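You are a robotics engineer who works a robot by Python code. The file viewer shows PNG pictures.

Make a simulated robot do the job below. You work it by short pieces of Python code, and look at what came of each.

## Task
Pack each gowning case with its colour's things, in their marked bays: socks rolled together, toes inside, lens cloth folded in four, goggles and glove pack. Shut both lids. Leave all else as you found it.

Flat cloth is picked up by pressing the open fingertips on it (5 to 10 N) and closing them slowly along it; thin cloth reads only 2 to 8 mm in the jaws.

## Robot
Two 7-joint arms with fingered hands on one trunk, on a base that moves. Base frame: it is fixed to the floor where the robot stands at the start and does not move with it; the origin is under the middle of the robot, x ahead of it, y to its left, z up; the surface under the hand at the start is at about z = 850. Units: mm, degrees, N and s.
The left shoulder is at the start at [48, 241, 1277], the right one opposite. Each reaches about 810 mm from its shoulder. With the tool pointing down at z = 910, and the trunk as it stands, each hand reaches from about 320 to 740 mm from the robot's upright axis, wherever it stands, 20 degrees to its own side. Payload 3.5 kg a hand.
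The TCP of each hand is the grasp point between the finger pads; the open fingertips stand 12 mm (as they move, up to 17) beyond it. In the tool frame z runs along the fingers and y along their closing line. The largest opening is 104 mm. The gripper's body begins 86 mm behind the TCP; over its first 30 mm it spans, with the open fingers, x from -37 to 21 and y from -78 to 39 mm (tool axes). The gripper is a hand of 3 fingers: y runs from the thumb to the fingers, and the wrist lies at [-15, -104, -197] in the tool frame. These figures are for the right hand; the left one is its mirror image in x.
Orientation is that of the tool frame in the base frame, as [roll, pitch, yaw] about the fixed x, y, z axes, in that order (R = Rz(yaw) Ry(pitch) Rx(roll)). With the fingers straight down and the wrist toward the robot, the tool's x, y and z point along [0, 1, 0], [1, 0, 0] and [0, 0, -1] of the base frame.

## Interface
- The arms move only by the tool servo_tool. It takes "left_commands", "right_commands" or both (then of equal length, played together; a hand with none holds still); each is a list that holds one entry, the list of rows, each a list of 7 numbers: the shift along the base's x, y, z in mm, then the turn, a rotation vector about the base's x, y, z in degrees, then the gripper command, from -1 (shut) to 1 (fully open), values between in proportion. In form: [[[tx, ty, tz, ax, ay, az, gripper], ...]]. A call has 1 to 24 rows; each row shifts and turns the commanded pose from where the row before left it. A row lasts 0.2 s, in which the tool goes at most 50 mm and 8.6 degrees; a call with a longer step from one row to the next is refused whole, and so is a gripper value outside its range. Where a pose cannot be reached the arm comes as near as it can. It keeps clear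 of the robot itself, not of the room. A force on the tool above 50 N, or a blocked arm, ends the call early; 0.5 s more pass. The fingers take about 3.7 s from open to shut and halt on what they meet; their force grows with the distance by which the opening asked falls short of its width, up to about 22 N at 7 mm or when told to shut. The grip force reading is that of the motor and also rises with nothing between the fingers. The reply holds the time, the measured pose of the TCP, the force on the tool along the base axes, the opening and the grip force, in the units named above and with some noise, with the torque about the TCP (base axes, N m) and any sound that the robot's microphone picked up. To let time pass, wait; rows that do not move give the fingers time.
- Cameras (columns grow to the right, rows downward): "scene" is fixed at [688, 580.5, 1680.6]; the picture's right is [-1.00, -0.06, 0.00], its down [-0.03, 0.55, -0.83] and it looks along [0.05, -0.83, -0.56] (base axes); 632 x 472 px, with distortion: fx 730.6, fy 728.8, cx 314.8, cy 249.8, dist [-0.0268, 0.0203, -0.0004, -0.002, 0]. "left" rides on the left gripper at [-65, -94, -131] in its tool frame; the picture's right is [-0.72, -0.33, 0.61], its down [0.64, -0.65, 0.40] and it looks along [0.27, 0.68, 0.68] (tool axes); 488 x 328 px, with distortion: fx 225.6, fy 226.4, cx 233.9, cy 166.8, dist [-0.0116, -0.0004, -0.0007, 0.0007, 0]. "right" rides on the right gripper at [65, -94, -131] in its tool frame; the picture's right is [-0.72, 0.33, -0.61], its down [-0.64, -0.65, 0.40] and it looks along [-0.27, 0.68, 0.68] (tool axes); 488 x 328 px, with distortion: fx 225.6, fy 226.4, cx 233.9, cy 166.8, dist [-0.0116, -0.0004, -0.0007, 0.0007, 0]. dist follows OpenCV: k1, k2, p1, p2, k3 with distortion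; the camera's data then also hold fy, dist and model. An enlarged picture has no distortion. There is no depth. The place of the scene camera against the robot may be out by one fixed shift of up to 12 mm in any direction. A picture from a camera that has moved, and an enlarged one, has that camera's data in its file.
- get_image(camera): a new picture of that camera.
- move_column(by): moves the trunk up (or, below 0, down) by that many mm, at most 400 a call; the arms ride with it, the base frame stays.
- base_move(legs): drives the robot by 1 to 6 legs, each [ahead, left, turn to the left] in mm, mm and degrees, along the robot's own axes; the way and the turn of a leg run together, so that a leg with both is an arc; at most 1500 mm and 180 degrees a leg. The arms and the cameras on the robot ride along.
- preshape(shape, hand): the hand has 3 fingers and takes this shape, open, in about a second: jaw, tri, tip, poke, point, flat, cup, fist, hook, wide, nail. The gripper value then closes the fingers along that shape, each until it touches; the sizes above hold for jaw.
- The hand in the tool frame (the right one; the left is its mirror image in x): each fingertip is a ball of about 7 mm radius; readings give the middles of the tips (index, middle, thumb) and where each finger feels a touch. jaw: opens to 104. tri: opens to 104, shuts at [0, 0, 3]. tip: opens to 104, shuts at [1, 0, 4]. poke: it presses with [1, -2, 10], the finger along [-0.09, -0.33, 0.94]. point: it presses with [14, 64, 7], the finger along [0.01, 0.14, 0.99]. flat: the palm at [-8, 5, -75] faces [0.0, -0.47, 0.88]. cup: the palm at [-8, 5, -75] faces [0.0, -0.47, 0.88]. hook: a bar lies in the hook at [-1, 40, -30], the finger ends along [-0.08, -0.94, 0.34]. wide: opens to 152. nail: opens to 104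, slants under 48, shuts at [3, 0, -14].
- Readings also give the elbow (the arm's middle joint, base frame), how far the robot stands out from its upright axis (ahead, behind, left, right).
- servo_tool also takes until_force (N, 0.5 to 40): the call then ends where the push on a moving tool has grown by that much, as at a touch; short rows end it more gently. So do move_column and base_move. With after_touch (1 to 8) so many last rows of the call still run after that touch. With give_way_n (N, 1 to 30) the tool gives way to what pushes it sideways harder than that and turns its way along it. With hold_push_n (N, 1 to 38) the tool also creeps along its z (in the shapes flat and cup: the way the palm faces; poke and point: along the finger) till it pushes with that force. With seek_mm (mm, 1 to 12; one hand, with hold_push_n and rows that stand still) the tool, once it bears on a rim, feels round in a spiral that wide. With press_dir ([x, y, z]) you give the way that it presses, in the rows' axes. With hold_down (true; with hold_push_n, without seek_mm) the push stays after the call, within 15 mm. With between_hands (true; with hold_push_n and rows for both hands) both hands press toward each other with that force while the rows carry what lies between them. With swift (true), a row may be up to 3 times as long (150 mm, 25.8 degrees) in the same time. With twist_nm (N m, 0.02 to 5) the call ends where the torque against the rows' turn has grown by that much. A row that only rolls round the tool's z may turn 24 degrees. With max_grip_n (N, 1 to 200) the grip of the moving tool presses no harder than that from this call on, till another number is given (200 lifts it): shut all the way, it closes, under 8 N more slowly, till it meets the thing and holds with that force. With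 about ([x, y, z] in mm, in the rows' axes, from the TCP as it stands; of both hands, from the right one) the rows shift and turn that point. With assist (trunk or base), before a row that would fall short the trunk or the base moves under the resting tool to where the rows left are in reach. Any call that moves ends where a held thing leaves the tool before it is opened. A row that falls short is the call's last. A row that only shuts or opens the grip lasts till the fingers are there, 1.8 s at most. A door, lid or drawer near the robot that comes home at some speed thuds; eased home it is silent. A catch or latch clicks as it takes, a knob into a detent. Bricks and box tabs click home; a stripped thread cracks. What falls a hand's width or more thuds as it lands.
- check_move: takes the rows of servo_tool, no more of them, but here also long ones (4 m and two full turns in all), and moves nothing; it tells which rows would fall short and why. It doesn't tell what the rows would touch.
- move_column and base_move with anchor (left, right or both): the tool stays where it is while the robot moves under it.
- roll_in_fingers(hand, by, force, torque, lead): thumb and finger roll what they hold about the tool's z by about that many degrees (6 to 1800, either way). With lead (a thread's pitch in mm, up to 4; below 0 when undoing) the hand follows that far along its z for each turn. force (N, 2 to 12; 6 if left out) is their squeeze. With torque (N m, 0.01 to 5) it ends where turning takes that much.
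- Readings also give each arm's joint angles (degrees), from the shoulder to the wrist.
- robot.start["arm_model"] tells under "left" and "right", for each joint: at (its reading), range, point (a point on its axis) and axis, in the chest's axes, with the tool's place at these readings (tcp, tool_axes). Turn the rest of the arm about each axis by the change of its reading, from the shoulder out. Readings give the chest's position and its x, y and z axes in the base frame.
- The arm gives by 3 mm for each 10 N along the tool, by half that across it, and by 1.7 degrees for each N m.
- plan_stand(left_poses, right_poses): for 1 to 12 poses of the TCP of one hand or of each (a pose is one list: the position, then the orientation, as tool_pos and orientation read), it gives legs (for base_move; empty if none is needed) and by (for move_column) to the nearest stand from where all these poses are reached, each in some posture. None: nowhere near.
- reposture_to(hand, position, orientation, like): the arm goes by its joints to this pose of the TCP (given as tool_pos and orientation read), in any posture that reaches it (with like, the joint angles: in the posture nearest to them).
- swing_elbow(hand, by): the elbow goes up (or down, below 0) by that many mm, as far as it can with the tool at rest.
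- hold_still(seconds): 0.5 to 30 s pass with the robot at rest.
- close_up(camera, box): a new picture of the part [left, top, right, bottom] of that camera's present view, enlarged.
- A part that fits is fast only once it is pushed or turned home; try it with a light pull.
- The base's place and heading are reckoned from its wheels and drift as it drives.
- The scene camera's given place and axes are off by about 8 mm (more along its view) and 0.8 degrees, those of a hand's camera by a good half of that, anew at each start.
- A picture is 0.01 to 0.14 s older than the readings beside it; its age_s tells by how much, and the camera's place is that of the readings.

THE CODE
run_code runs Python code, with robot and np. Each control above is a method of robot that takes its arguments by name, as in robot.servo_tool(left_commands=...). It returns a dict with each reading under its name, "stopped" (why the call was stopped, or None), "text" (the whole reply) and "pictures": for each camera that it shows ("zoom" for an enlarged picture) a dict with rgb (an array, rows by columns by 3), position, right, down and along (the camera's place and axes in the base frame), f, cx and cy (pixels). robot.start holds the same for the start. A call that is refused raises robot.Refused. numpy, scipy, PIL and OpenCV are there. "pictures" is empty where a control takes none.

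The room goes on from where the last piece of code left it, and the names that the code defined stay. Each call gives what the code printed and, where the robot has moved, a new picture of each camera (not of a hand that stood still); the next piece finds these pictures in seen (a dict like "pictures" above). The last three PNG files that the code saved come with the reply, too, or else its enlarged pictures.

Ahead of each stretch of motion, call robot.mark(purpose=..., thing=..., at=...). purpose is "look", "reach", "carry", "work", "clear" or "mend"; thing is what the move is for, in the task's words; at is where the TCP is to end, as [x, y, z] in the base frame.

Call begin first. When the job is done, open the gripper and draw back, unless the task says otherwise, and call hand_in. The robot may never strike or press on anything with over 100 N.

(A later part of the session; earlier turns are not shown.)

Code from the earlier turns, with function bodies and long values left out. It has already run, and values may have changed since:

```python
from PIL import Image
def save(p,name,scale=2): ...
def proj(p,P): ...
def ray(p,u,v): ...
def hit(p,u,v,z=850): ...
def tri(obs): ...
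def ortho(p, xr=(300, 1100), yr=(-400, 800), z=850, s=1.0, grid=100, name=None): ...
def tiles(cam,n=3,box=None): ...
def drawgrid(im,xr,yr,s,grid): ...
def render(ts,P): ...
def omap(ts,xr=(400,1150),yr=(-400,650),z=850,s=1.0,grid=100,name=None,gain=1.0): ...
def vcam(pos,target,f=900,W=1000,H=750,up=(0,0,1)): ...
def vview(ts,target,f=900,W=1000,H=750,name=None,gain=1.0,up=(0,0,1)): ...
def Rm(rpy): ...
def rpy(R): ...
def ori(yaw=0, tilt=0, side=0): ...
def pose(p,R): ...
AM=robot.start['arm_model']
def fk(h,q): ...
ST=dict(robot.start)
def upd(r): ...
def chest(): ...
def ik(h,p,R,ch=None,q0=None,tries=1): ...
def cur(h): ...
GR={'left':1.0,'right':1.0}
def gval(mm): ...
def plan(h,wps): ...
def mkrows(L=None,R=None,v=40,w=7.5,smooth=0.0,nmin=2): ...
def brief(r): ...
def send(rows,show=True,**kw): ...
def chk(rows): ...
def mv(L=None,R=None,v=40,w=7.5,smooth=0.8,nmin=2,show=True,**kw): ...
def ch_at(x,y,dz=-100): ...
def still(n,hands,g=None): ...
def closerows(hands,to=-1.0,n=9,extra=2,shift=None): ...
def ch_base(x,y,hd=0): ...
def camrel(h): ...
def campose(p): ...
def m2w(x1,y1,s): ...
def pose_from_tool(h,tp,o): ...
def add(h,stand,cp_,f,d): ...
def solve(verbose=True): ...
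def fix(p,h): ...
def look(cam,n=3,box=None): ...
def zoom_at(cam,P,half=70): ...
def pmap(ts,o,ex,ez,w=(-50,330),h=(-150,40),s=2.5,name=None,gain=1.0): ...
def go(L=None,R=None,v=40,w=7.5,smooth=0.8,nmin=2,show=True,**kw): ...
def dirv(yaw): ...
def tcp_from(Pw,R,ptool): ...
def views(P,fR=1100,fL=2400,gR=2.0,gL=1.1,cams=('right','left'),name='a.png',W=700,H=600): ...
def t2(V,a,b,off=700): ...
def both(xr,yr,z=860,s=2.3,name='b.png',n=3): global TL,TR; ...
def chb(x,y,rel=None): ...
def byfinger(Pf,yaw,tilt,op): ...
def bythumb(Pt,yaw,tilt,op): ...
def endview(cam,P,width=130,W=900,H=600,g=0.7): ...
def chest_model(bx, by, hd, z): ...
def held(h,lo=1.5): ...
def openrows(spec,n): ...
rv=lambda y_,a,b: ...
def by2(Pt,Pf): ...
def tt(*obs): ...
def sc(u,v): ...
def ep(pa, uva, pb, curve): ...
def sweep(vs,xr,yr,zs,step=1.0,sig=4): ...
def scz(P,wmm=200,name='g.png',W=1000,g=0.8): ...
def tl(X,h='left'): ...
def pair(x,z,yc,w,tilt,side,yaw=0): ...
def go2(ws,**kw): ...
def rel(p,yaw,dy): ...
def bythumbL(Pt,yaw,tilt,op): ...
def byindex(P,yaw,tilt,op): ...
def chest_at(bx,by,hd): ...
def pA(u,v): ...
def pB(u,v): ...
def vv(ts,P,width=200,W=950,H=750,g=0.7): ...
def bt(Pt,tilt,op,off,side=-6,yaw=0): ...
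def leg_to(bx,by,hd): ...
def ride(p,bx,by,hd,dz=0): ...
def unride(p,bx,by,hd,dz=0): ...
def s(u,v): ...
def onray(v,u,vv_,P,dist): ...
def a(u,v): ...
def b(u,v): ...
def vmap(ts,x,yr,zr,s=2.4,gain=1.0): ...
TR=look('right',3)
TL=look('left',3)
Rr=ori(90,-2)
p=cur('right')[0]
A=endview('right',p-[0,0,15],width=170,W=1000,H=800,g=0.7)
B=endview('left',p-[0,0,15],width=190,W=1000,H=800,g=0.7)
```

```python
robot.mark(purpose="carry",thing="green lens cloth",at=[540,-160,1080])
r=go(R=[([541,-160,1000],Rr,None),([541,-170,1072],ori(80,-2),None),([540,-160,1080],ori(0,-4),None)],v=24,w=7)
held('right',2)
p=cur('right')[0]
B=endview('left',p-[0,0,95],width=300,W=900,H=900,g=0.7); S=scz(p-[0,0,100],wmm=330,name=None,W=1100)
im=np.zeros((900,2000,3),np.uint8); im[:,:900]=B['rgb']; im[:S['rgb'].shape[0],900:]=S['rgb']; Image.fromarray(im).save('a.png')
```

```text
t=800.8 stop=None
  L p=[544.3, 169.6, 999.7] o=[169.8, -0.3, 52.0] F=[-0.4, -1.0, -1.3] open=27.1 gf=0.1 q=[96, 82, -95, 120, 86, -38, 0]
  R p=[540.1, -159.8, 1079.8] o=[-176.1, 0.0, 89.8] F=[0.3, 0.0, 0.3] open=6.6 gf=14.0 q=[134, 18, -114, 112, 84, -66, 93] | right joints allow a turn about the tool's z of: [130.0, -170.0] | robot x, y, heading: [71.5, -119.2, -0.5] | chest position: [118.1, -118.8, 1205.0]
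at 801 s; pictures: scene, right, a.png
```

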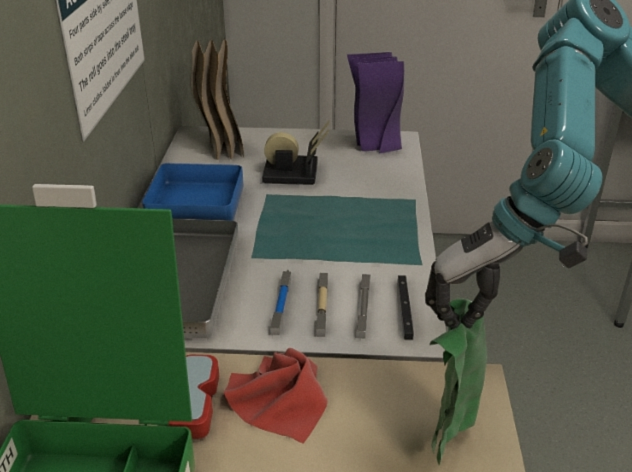

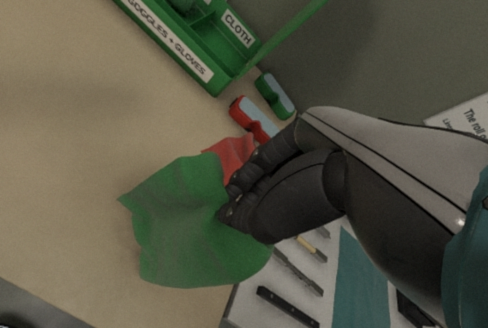

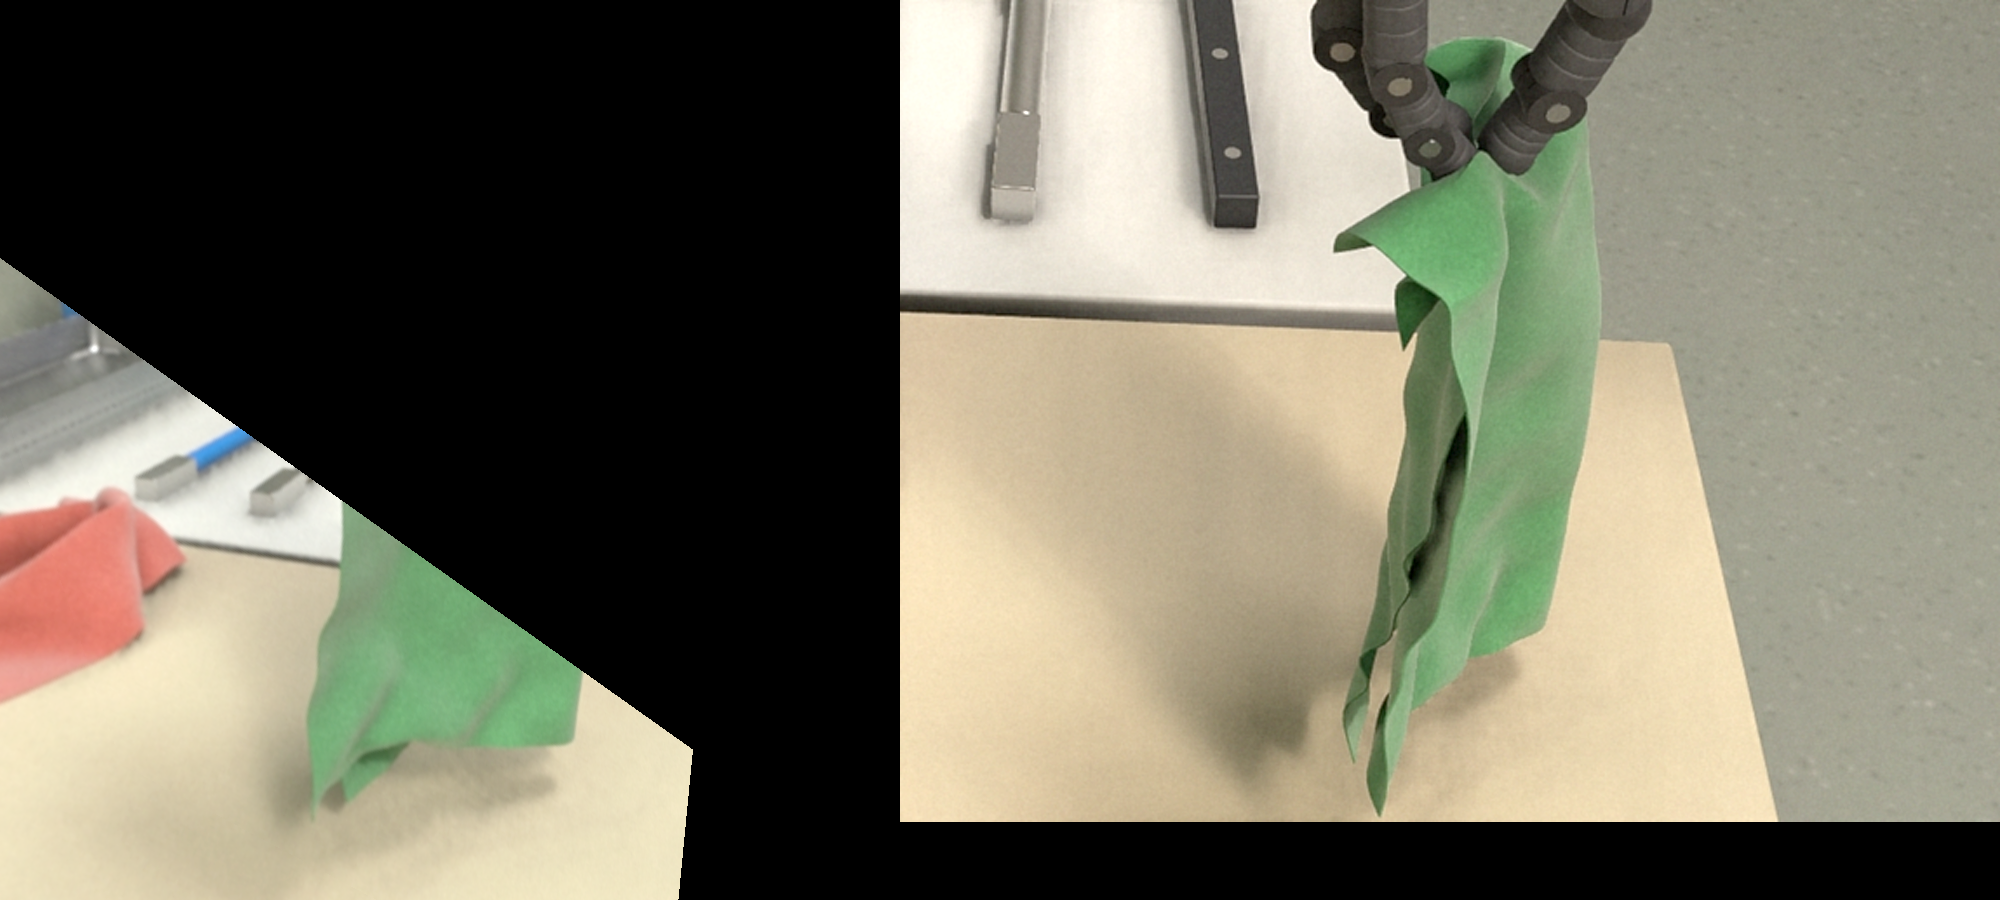

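```python
robot.mark(purpose="carry",thing="green lens cloth",at=[600,-160,866])
r=upd(robot.base_move(legs=[[-150,0,0]])); brief(r); held('right',2)
p=cur('right')[0]; print(p)
r=go(R=[([398,-160,1010],ori(0,-4),None),([440,-160,955],ori(0,0),None),([510,-160,905],ori(0,4),None),([575,-160,880],ori(0,8),None)],
     L=[([420,130,990],ori(-38,14),27),([430,100,975],ori(-42,18),27),([435,80,965],ori(-45,22),27),([440,70,960],ori(-48,24),27)],v=20)
held('right',2)
B=endview('left',[490,-150,850],width=300,W=1000,H=800,g=0.7); S=scz([490,-160,850],wmm=300,name=None,W=1000)
im=np.zeros((800,2000,3),np.uint8); im[:,:1000]=B['rgb']; im[:S['rgb'].shape[0],1000:]=S['rgb']; Image.fromarray(im).save('a.png')
```

```text
t=802.6 stop=None
  L p=[393.8, 170.1, 1000.4] o=[169.9, -0.2, 51.9] F=[-0.1, -0.8, -0.9] open=27.1 gf=0.0 q=[97, 82, -95, 120, 86, -38, 0]
  R p=[389.3, -158.9, 1080.2] o=[-176.2, 0.0, 89.9] F=[-0.3, 0.4, 0.3] open=6.6 gf=13.7 q=[134, 18, -114, 112, 84, -66, 93] | robot x, y, heading: [-76.2, -119.2, -0.4] | chest position: [-32.5, -118.0, 1205.0]
[ 389.3 -158.9 1080.2]
t=807.0 stop=None
  L p=[440.8, 69.8, 959.8] o=[156.1, 0.0, 42.0] F=[-0.4, -1.0, -1.3] open=27.1 gf=0.0 q=[89, 67, -100, 112, 81, -13, -1]
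  R p=[574.8, -160.2, 879.5] o=[172.1, 0.0, 89.9] F=[-0.9, 1.0, 0.1] open=6.6 gf=13.7 q=[94, 7, -115, 67, 46, -50, 87] | left joints allow a turn about the tool's z of: [0.0, 0.0] | right joints allow a turn about the tool's z of: [50.0, -30.0] | robot x, y, heading: [-76.7, -119.2, -0.4] | chest position: [-32.4, -117.9, 1204.9]
at 807 s; pictures: scene, right, left, a.png
```

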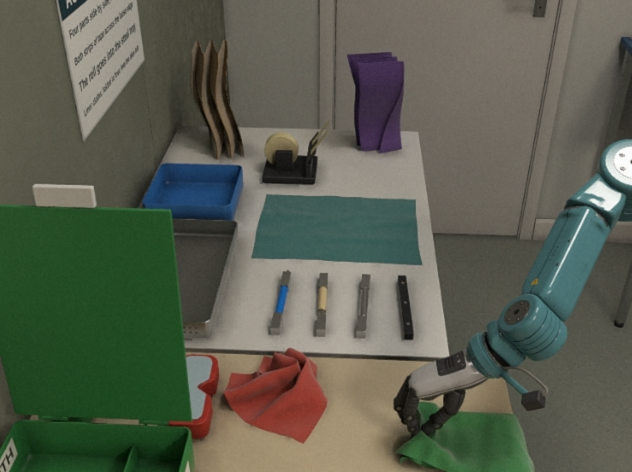

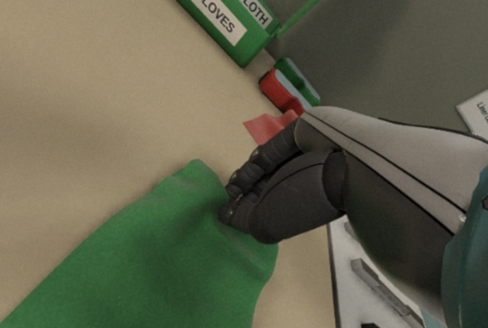

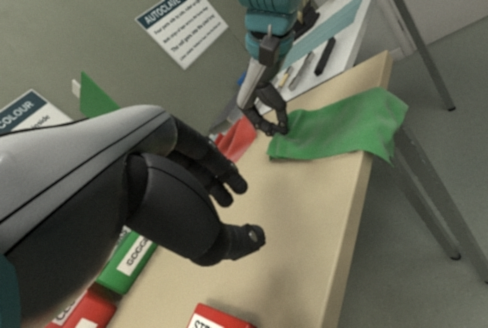

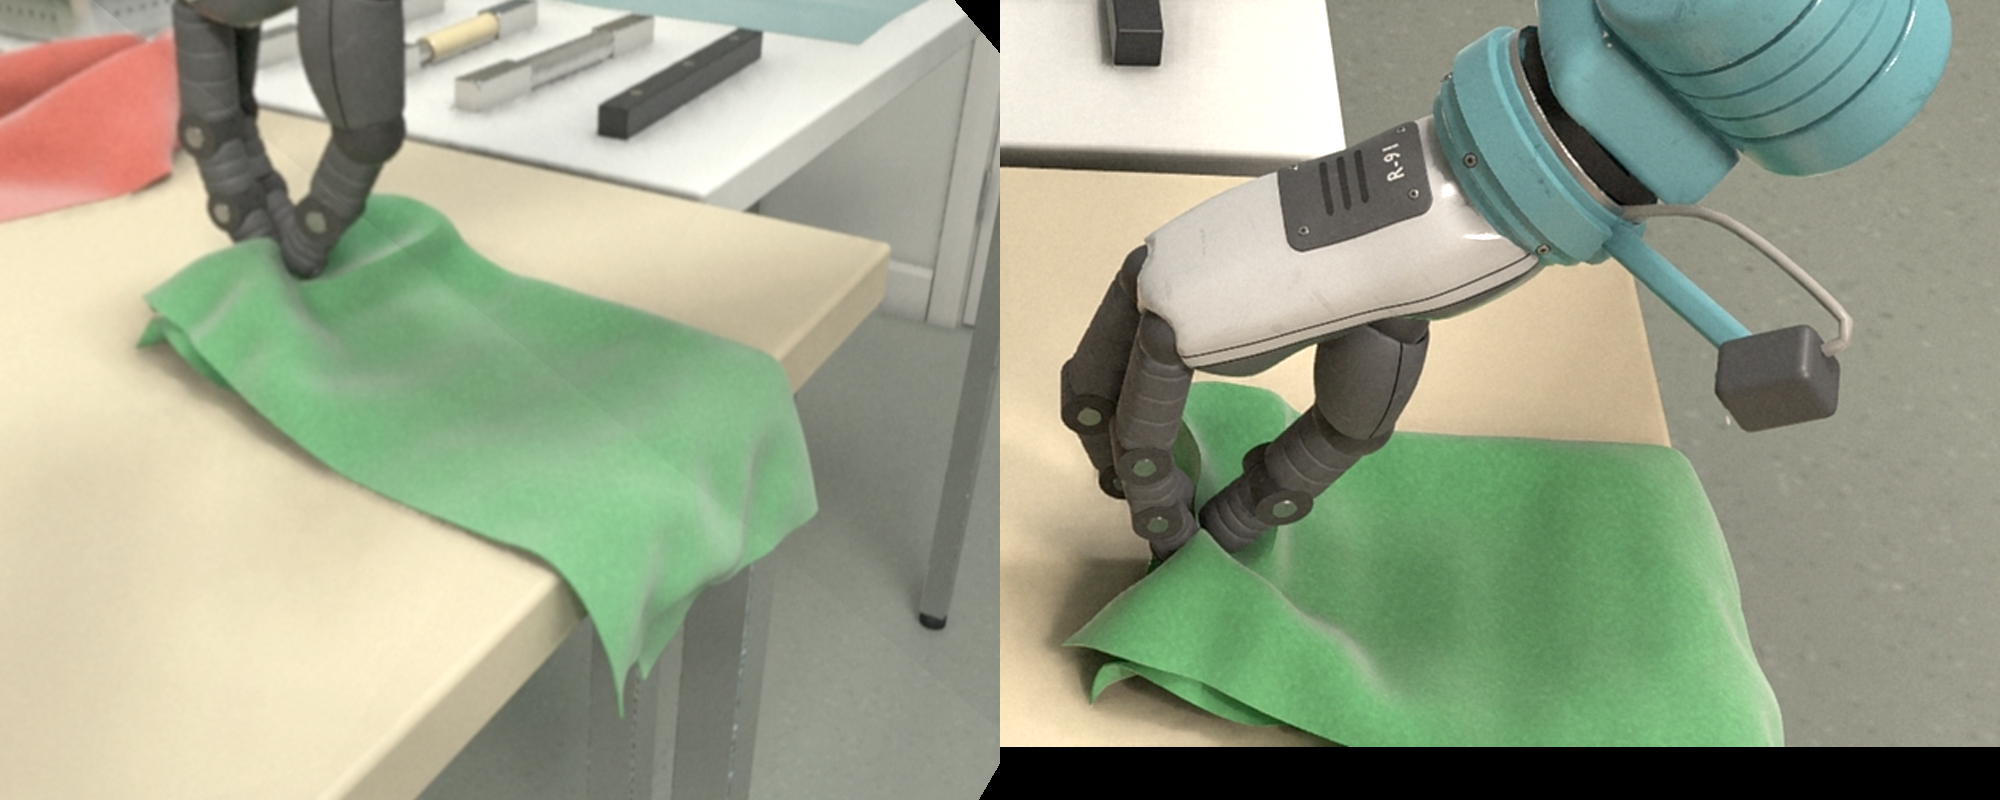

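```python
import inspect
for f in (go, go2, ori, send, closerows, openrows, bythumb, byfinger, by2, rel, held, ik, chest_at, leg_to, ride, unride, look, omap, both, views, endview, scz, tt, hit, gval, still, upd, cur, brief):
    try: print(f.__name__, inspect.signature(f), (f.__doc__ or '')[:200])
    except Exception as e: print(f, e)
print(cur('right')); print(cur('left')); print(GR)
print(ST.keys() if hasattr(ST,'keys') else ST)
```

```text
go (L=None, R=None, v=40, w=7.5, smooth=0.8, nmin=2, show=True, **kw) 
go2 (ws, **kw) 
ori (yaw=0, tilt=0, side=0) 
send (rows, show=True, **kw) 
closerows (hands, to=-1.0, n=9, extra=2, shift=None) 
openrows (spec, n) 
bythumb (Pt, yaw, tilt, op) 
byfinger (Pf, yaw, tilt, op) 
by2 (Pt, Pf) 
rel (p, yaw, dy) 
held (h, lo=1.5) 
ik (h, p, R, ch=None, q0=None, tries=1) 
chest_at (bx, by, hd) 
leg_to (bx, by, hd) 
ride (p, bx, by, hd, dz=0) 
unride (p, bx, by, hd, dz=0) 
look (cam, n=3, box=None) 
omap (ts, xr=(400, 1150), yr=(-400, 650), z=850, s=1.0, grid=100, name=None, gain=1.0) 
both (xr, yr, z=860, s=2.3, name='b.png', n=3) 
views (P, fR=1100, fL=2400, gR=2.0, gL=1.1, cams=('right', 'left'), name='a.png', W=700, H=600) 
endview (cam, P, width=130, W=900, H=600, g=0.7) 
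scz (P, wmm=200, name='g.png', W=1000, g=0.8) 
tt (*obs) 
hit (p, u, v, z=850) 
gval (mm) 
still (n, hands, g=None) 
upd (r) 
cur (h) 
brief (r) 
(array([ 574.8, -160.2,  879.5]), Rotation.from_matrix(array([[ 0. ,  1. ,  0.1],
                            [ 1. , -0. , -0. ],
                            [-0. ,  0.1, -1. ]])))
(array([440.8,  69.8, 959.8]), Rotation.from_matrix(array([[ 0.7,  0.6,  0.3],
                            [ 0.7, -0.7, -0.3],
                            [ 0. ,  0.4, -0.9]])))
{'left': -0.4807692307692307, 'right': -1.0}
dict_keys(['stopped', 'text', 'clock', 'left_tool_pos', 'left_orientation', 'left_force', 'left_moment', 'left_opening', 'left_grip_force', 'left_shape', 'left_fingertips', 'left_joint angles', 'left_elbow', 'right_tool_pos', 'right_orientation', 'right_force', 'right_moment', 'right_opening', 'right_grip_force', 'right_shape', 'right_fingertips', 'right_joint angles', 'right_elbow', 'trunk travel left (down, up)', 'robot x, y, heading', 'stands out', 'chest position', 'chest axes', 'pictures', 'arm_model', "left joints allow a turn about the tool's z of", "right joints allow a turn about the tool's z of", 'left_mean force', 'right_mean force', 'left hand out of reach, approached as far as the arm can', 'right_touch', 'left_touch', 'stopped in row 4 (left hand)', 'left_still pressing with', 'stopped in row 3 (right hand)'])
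at 807 s; pictures: none, as the robot has not moved
```

```python
from PIL import Image
ims=[]
for c in ('scene','left','right'):
    r=robot.get_image(camera=c)
    p=r['pictures'][c]
    im=Image.fromarray(p['rgb']); im=im.resize((im.width*2,im.height*2),Image.LANCZOS); im.save(f'{c}_now.png')
```

```text
at 807 s; pictures: scene_now.png, left_now.png, right_now.png
```

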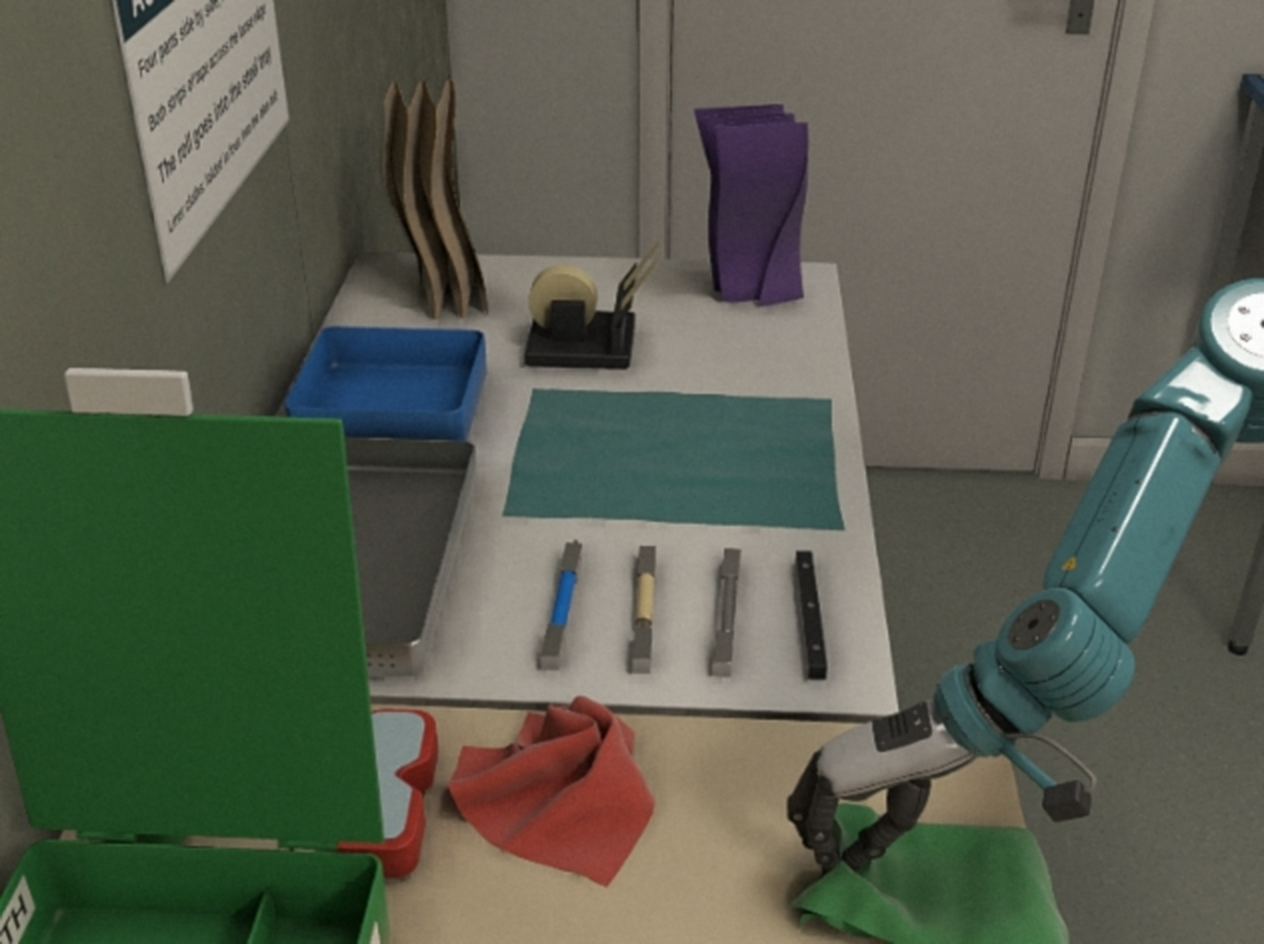

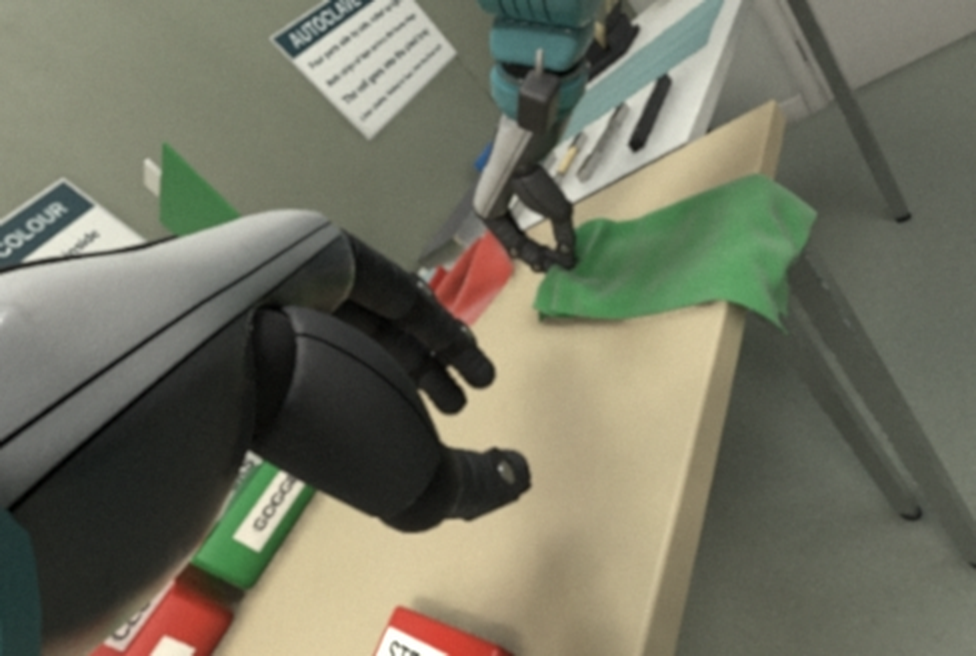

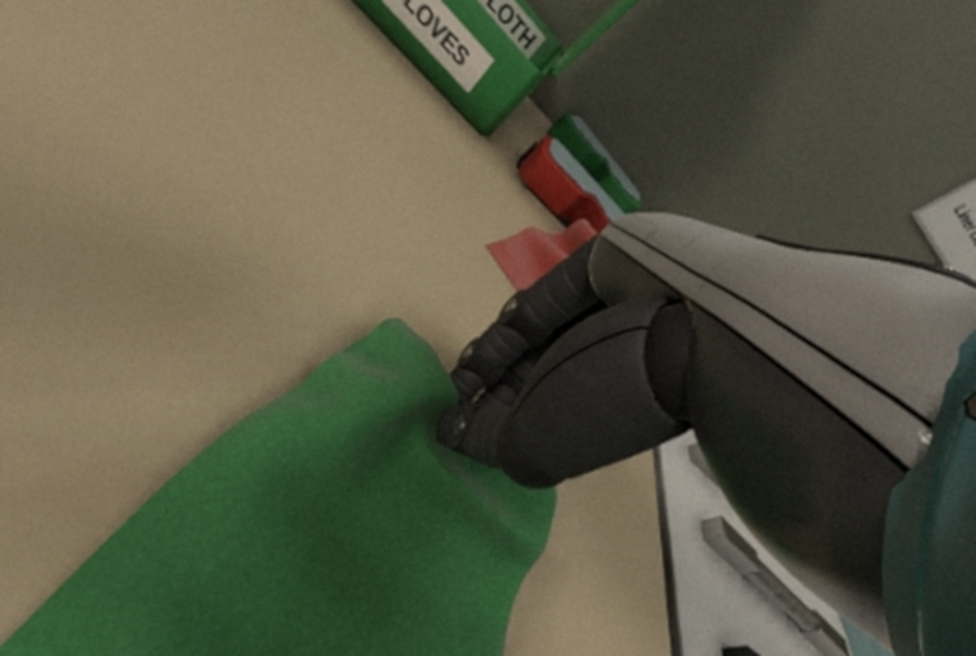

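```python
v1=endview('left',[440,-150,845],width=260,W=1100,H=700)
Image.fromarray(v1['rgb']).save('a.png')
S=scz([510,-170,855],wmm=300,name='g.png')
both((340,680),(-290,-30),z=855,s=2.0)
```

```text
at 807 s; pictures: a.png, g.png, b.png
```

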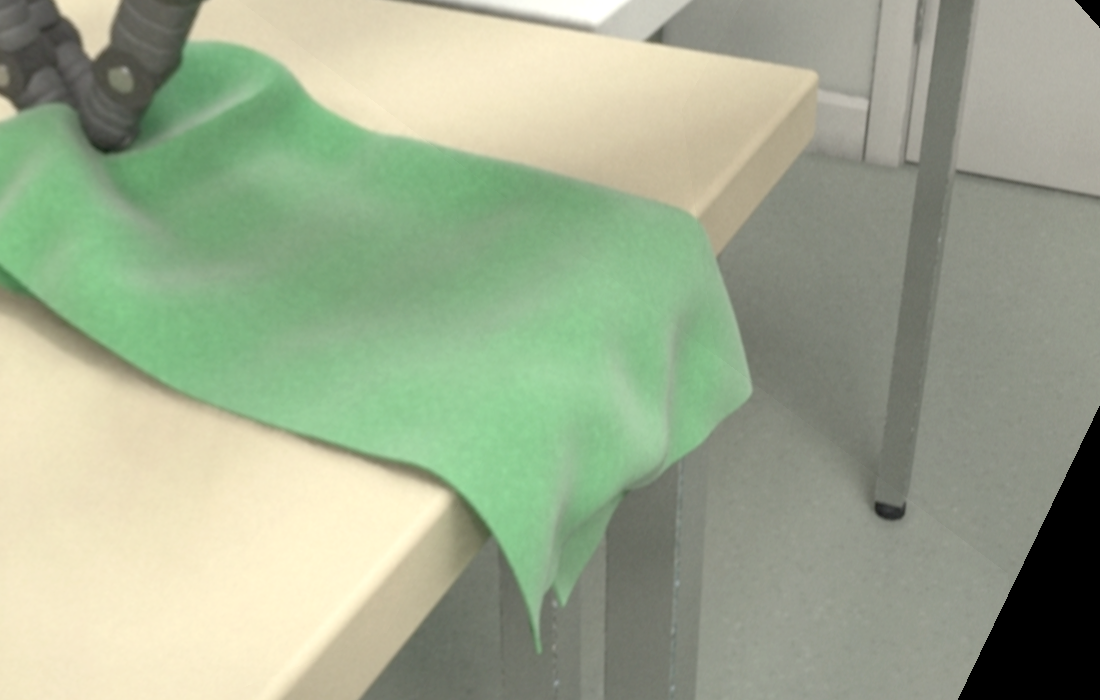

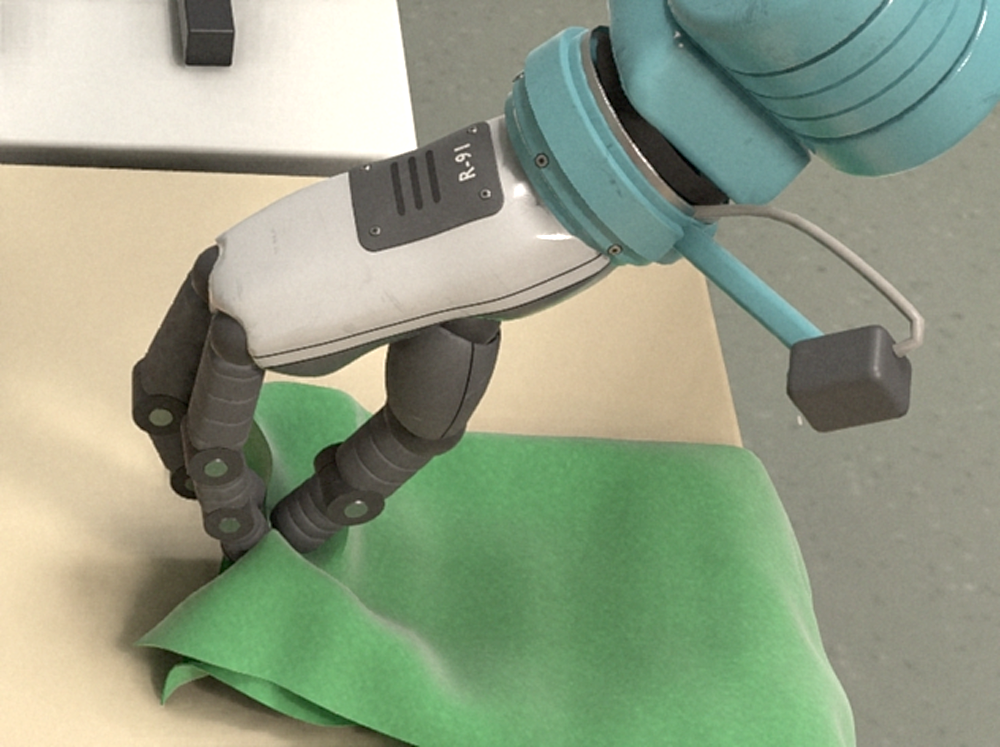

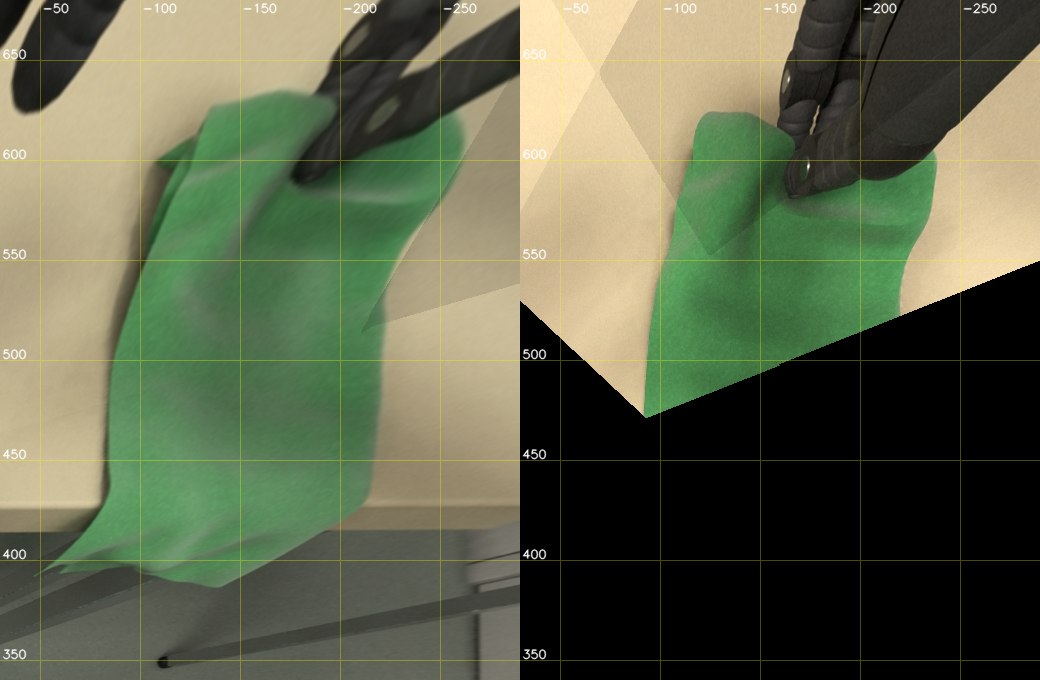

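```python
robot.mark(purpose="work", thing="green lens cloth", at=[597,-160,866])
r=go(R=[(np.array([588,-160,875.]),ori(0,6),0),(np.array([597,-160,866.]),ori(0,4),0)],v=8,w=4)
print(GR)
v1=endview('left',[430,-150,845],width=220,W=1100,H=700)
Image.fromarray(v1['rgb']).save('a.png')
S=scz([520,-170,855],wmm=300,name='g.png')
```

```text
t=809.0 stop=None
  L p=[440.7, 69.7, 959.9] o=[156.1, 0.0, 42.0] F=[-0.5, -0.9, -1.2] open=27.1 gf=0.1 q=[89, 67, -100, 112, 81, -13, -1]
  R p=[598.2, -160.3, 866.8] o=[176.0, 0.0, 90.3] F=[-0.4, 1.8, 0.4] open=6.6 gf=13.6 q=[91, 2, -113, 51, 57, -45, 71] | right joints allow a turn about the tool's z of: [30.0, -20.0] | robot x, y, heading: [-76.7, -119.2, -0.4] | chest position: [-32.4, -117.9, 1204.9]
{'left': -0.4807692307692307, 'right': -1.0}
at 809 s; pictures: scene, right, a.png, g.png
```

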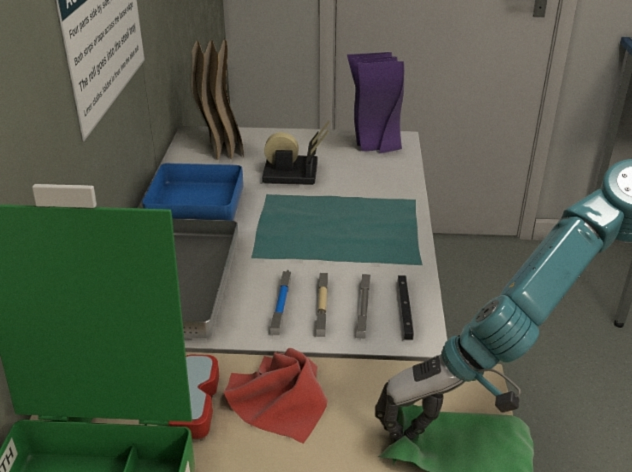

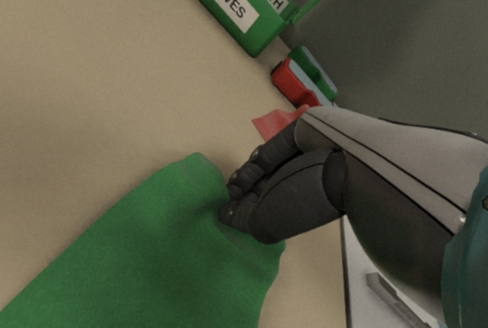

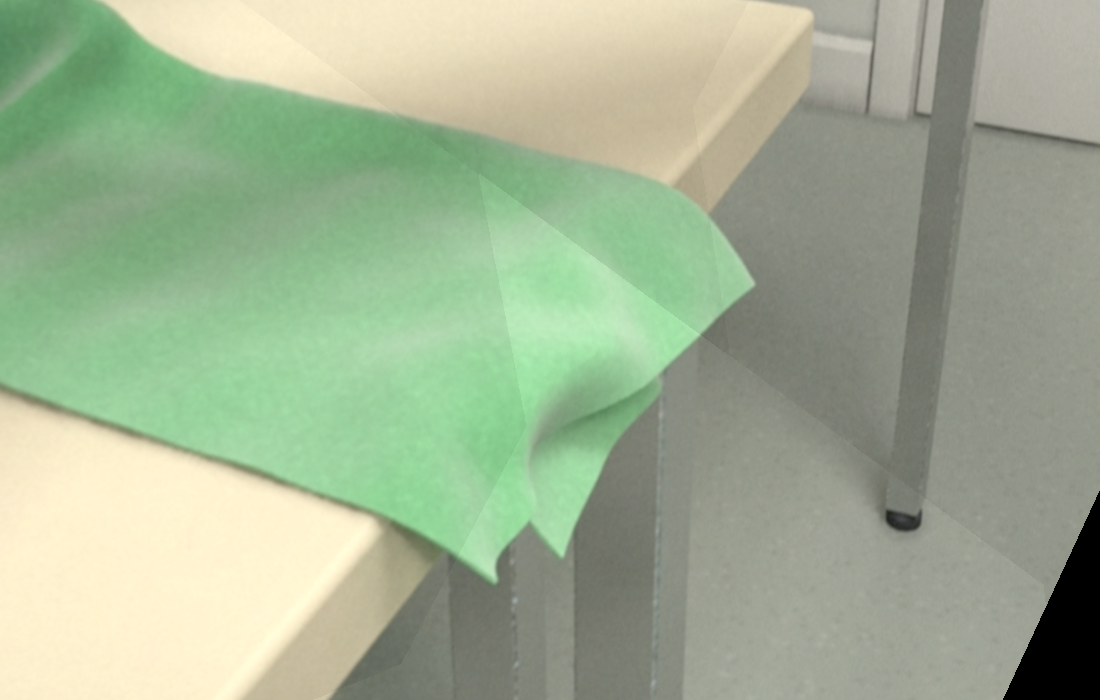

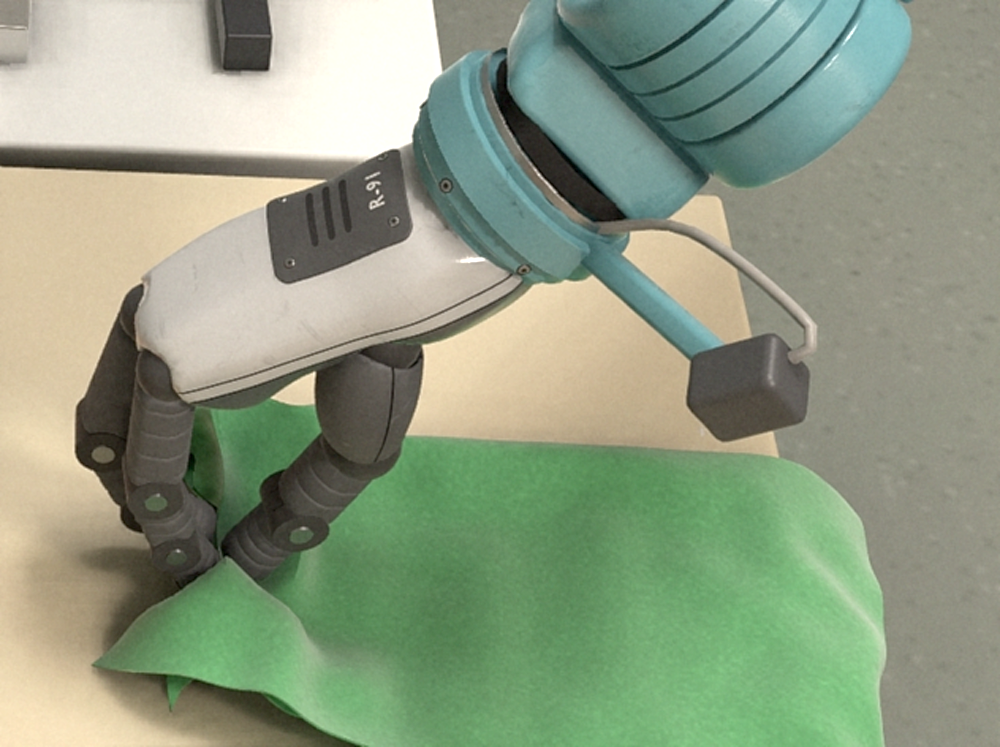

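```python
print('tube end',tt((v1,755,285),(S,862,518)))
print('edge L',hit(v1,385,517,850),hit(v1,680,182,850),'edge S',hit(S,779,459,850))
for y in (-85,-95,-105): 
    o,d=ray(v1,495,581); print('top corner',o+d*(y-o[1])/d[1])
for y in (-85,-95,-105): 
    o,d=ray(v1,563,555); print('bottom corner',o+d*(y-o[1])/d[1])
print('bulge',ep(v1,(660,372),S,[(862,518),(868,560),(884,610),(884,670),(878,745)]))
print(hit(v1,380,515,853), hit(v1,100,415,853))
```

```text
tube end ([406.1, -211.8, 834.2], array([1.5, 1.5]))
edge L [430.6 -82.7 850. ] [ 429.1 -220.5  850. ] edge S [ 430.9 -221.1  850. ]
top corner [411.1 -85.  840.9]
top corner [416.  -95.  831.7]
top corner [ 421.  -105.   822.5]
bottom corner [398.5 -85.  850.6]
bottom corner [402.9 -95.  841.9]
bottom corner [ 407.2 -105.   833.2]
bulge (array([ 409.7, -159. ,  839.8]), np.float64(0.02))
[429.6 -79.5 853. ] [490.2 -84.8 853. ]
at 809 s; pictures: none, as the robot has not moved
```

```python
print(ST['right_fingertips'])
robot.mark(purpose="clear", thing="green lens cloth", at=[612,-160,866])
GR['right']=gval(5)
r=send(openrows({'right':(36,[14,0,-1.0],[0,2.5,0])},8))
print(ST['right_fingertips'], ST.get('right_touch'))
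v1=endview('left',[520,-150,855],width=300,W=1100,H=700)
Image.fromarray(v1['rgb']).save('a.png')
S=scz([540,-170,855],wmm=300,name='g.png')
```

```text
[[5.5, 8.7, 4.0], [-10.4, 9.6, 2.3], [-0.4, -5.4, 1.0]]
t=811.0 stop=None
  L p=[440.7, 69.7, 959.9] o=[156.1, 0.0, 42.0] F=[-0.5, -1.1, -1.1] open=27.1 gf=0.1 q=[89, 67, -100, 112, 81, -13, -1]
  R p=[612.1, -160.9, 865.4] o=[178.2, 0.1, 90.3] F=[0.1, 0.4, 0.2] open=35.4 gf=0.0 q=[88, -1, -110, 39, 65, -44, 59] | right joints allow a turn about the tool's z of: [20.0, -20.0] | robot x, y, heading: [-76.7, -119.2, -0.4] | chest position: [-32.4, -118.0, 1204.9]
[[5.4, 25.0, 4.3], [-11.0, 25.9, 4.3], [0.6, -25.9, 2.8]] [None, None, [4.0, -27.3, 12.6]]
at 811 s; pictures: scene, right, a.png, g.png
```

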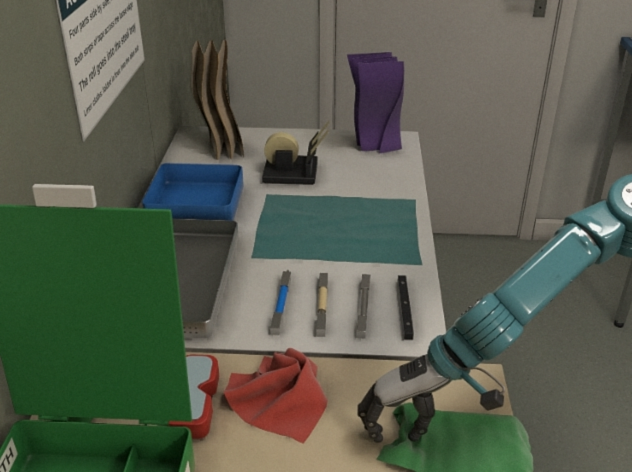

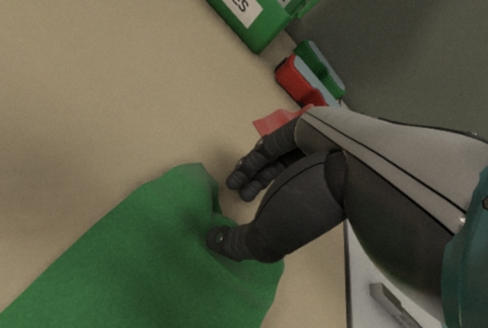

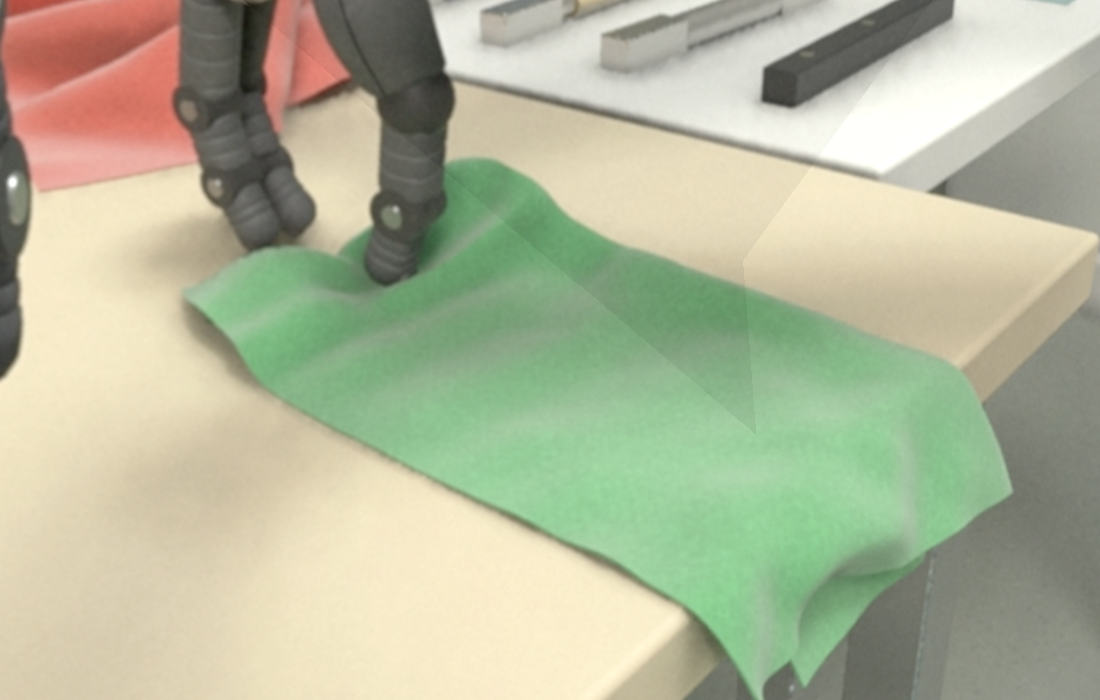

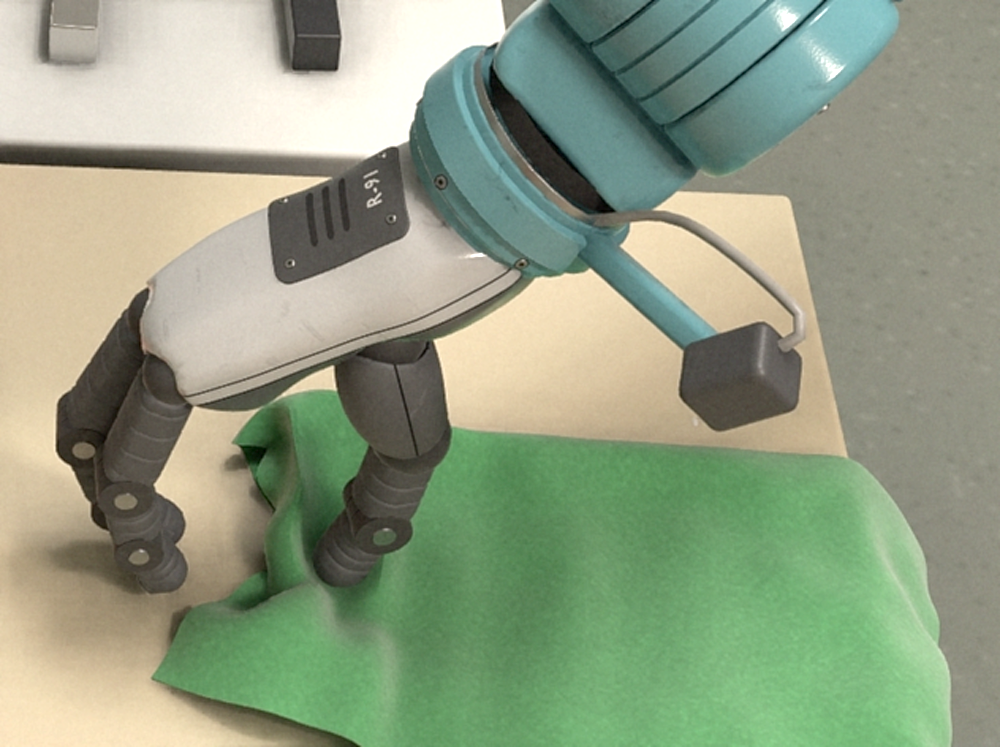

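```python
v1=endview('left',[420,-150,845],width=170,W=1100,H=700)
Image.fromarray(v1['rgb']).save('a.png')
S=scz([440,-170,850],wmm=160,name='g.png')
for tl in (50,60,70,80,90,100):
    for yaw in (0,15):
        e,q,el=ik('right',[418,-135,850],ori(yaw,tl),tries=1)
        e2,q2,el2=ik('right',[375,-135,850],ori(yaw,tl),tries=1)
        print(tl,yaw,round(e,1),q.round(),el.round(),round(e2,1),q2.round())
print(AM['right']['range'])
```

```text
50 0 0.0 [  74.    5. -130.   97.  -19. -105.  127.] [ 256. -365. 1067.] 0.0 [  70.    6. -129.  103.  -25. -112.  122.]
50 15 0.0 [  73.   17. -127.  102.  -36.  -88.  123.] [ 246. -428. 1064.] 0.0 [  71.   16. -130.  108.  -38.  -96.  121.]
60 0 0.0 [  71.    1. -135.   89.  -26. -111.  131.] [ 248. -346. 1051.] 0.0 [  61.    7. -125.   95.  -42. -112.  118.]
60 15 0.0 [  74.   10. -137.   95.  -40.  -99.  133.] [ 251. -394. 1062.] 0.0 [  72.    9. -139.  100.  -42. -106.  129.]
70 0 0.0 [  63.    1. -132.   79.  -40. -112.  129.] [ 224. -347. 1016.] 0.0 [  55.    7. -124.   85.  -55. -112.  118.]
70 15 0.0 [  71.    4. -144.   84.  -42. -107.  140.] [ 246. -364. 1048.] 0.0 [  68.    6. -142.   90.  -48. -112.  133.]
80 0 0.0 [  56.    0. -129.   66.  -52. -112.  130.] [ 199. -338.  988.] 0.0 [  49.    5. -121.   72.  -66. -112.  121.]
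80 15 0.0 [  65.    1. -144.   72.  -49. -111.  143.] [ 227. -352. 1019.] 0.0 [  59.    7. -137.   78.  -61. -112.  133.]
90 0 0.0 [  48.   -4. -125.   47.  -62. -112.  136.] [ 170. -315.  966.] 0.0 [  42.    1. -115.   57.  -77. -112.  127.]
90 15 0.0 [  56.   -1. -139.   54.  -58. -112.  147.] [ 197. -339.  987.] 0.0 [  51.    5. -130.   63.  -73. -112.  137.]
100 0 5.2 [  40.  -17. -141.   12.  -47. -111.  153.] [ 118. -253.  951.] 0.1 [  34.   -6. -103.   32.  -92. -112.  139.]
100 15 0.1 [  44.  -11. -144.   21.  -53. -112.  162.] [ 143. -287.  954.] 0.1 [  42.    0. -119.   42.  -86. -112.  146.]
[[-66.0, 170.0], [-23.0, 147.0], [-147.0, 147.0], [2.0, 144.0], [-164.0, 164.0], [-115.0, 115.0], [-172.0, 172.0]]
at 811 s; pictures: a.png, g.png
```

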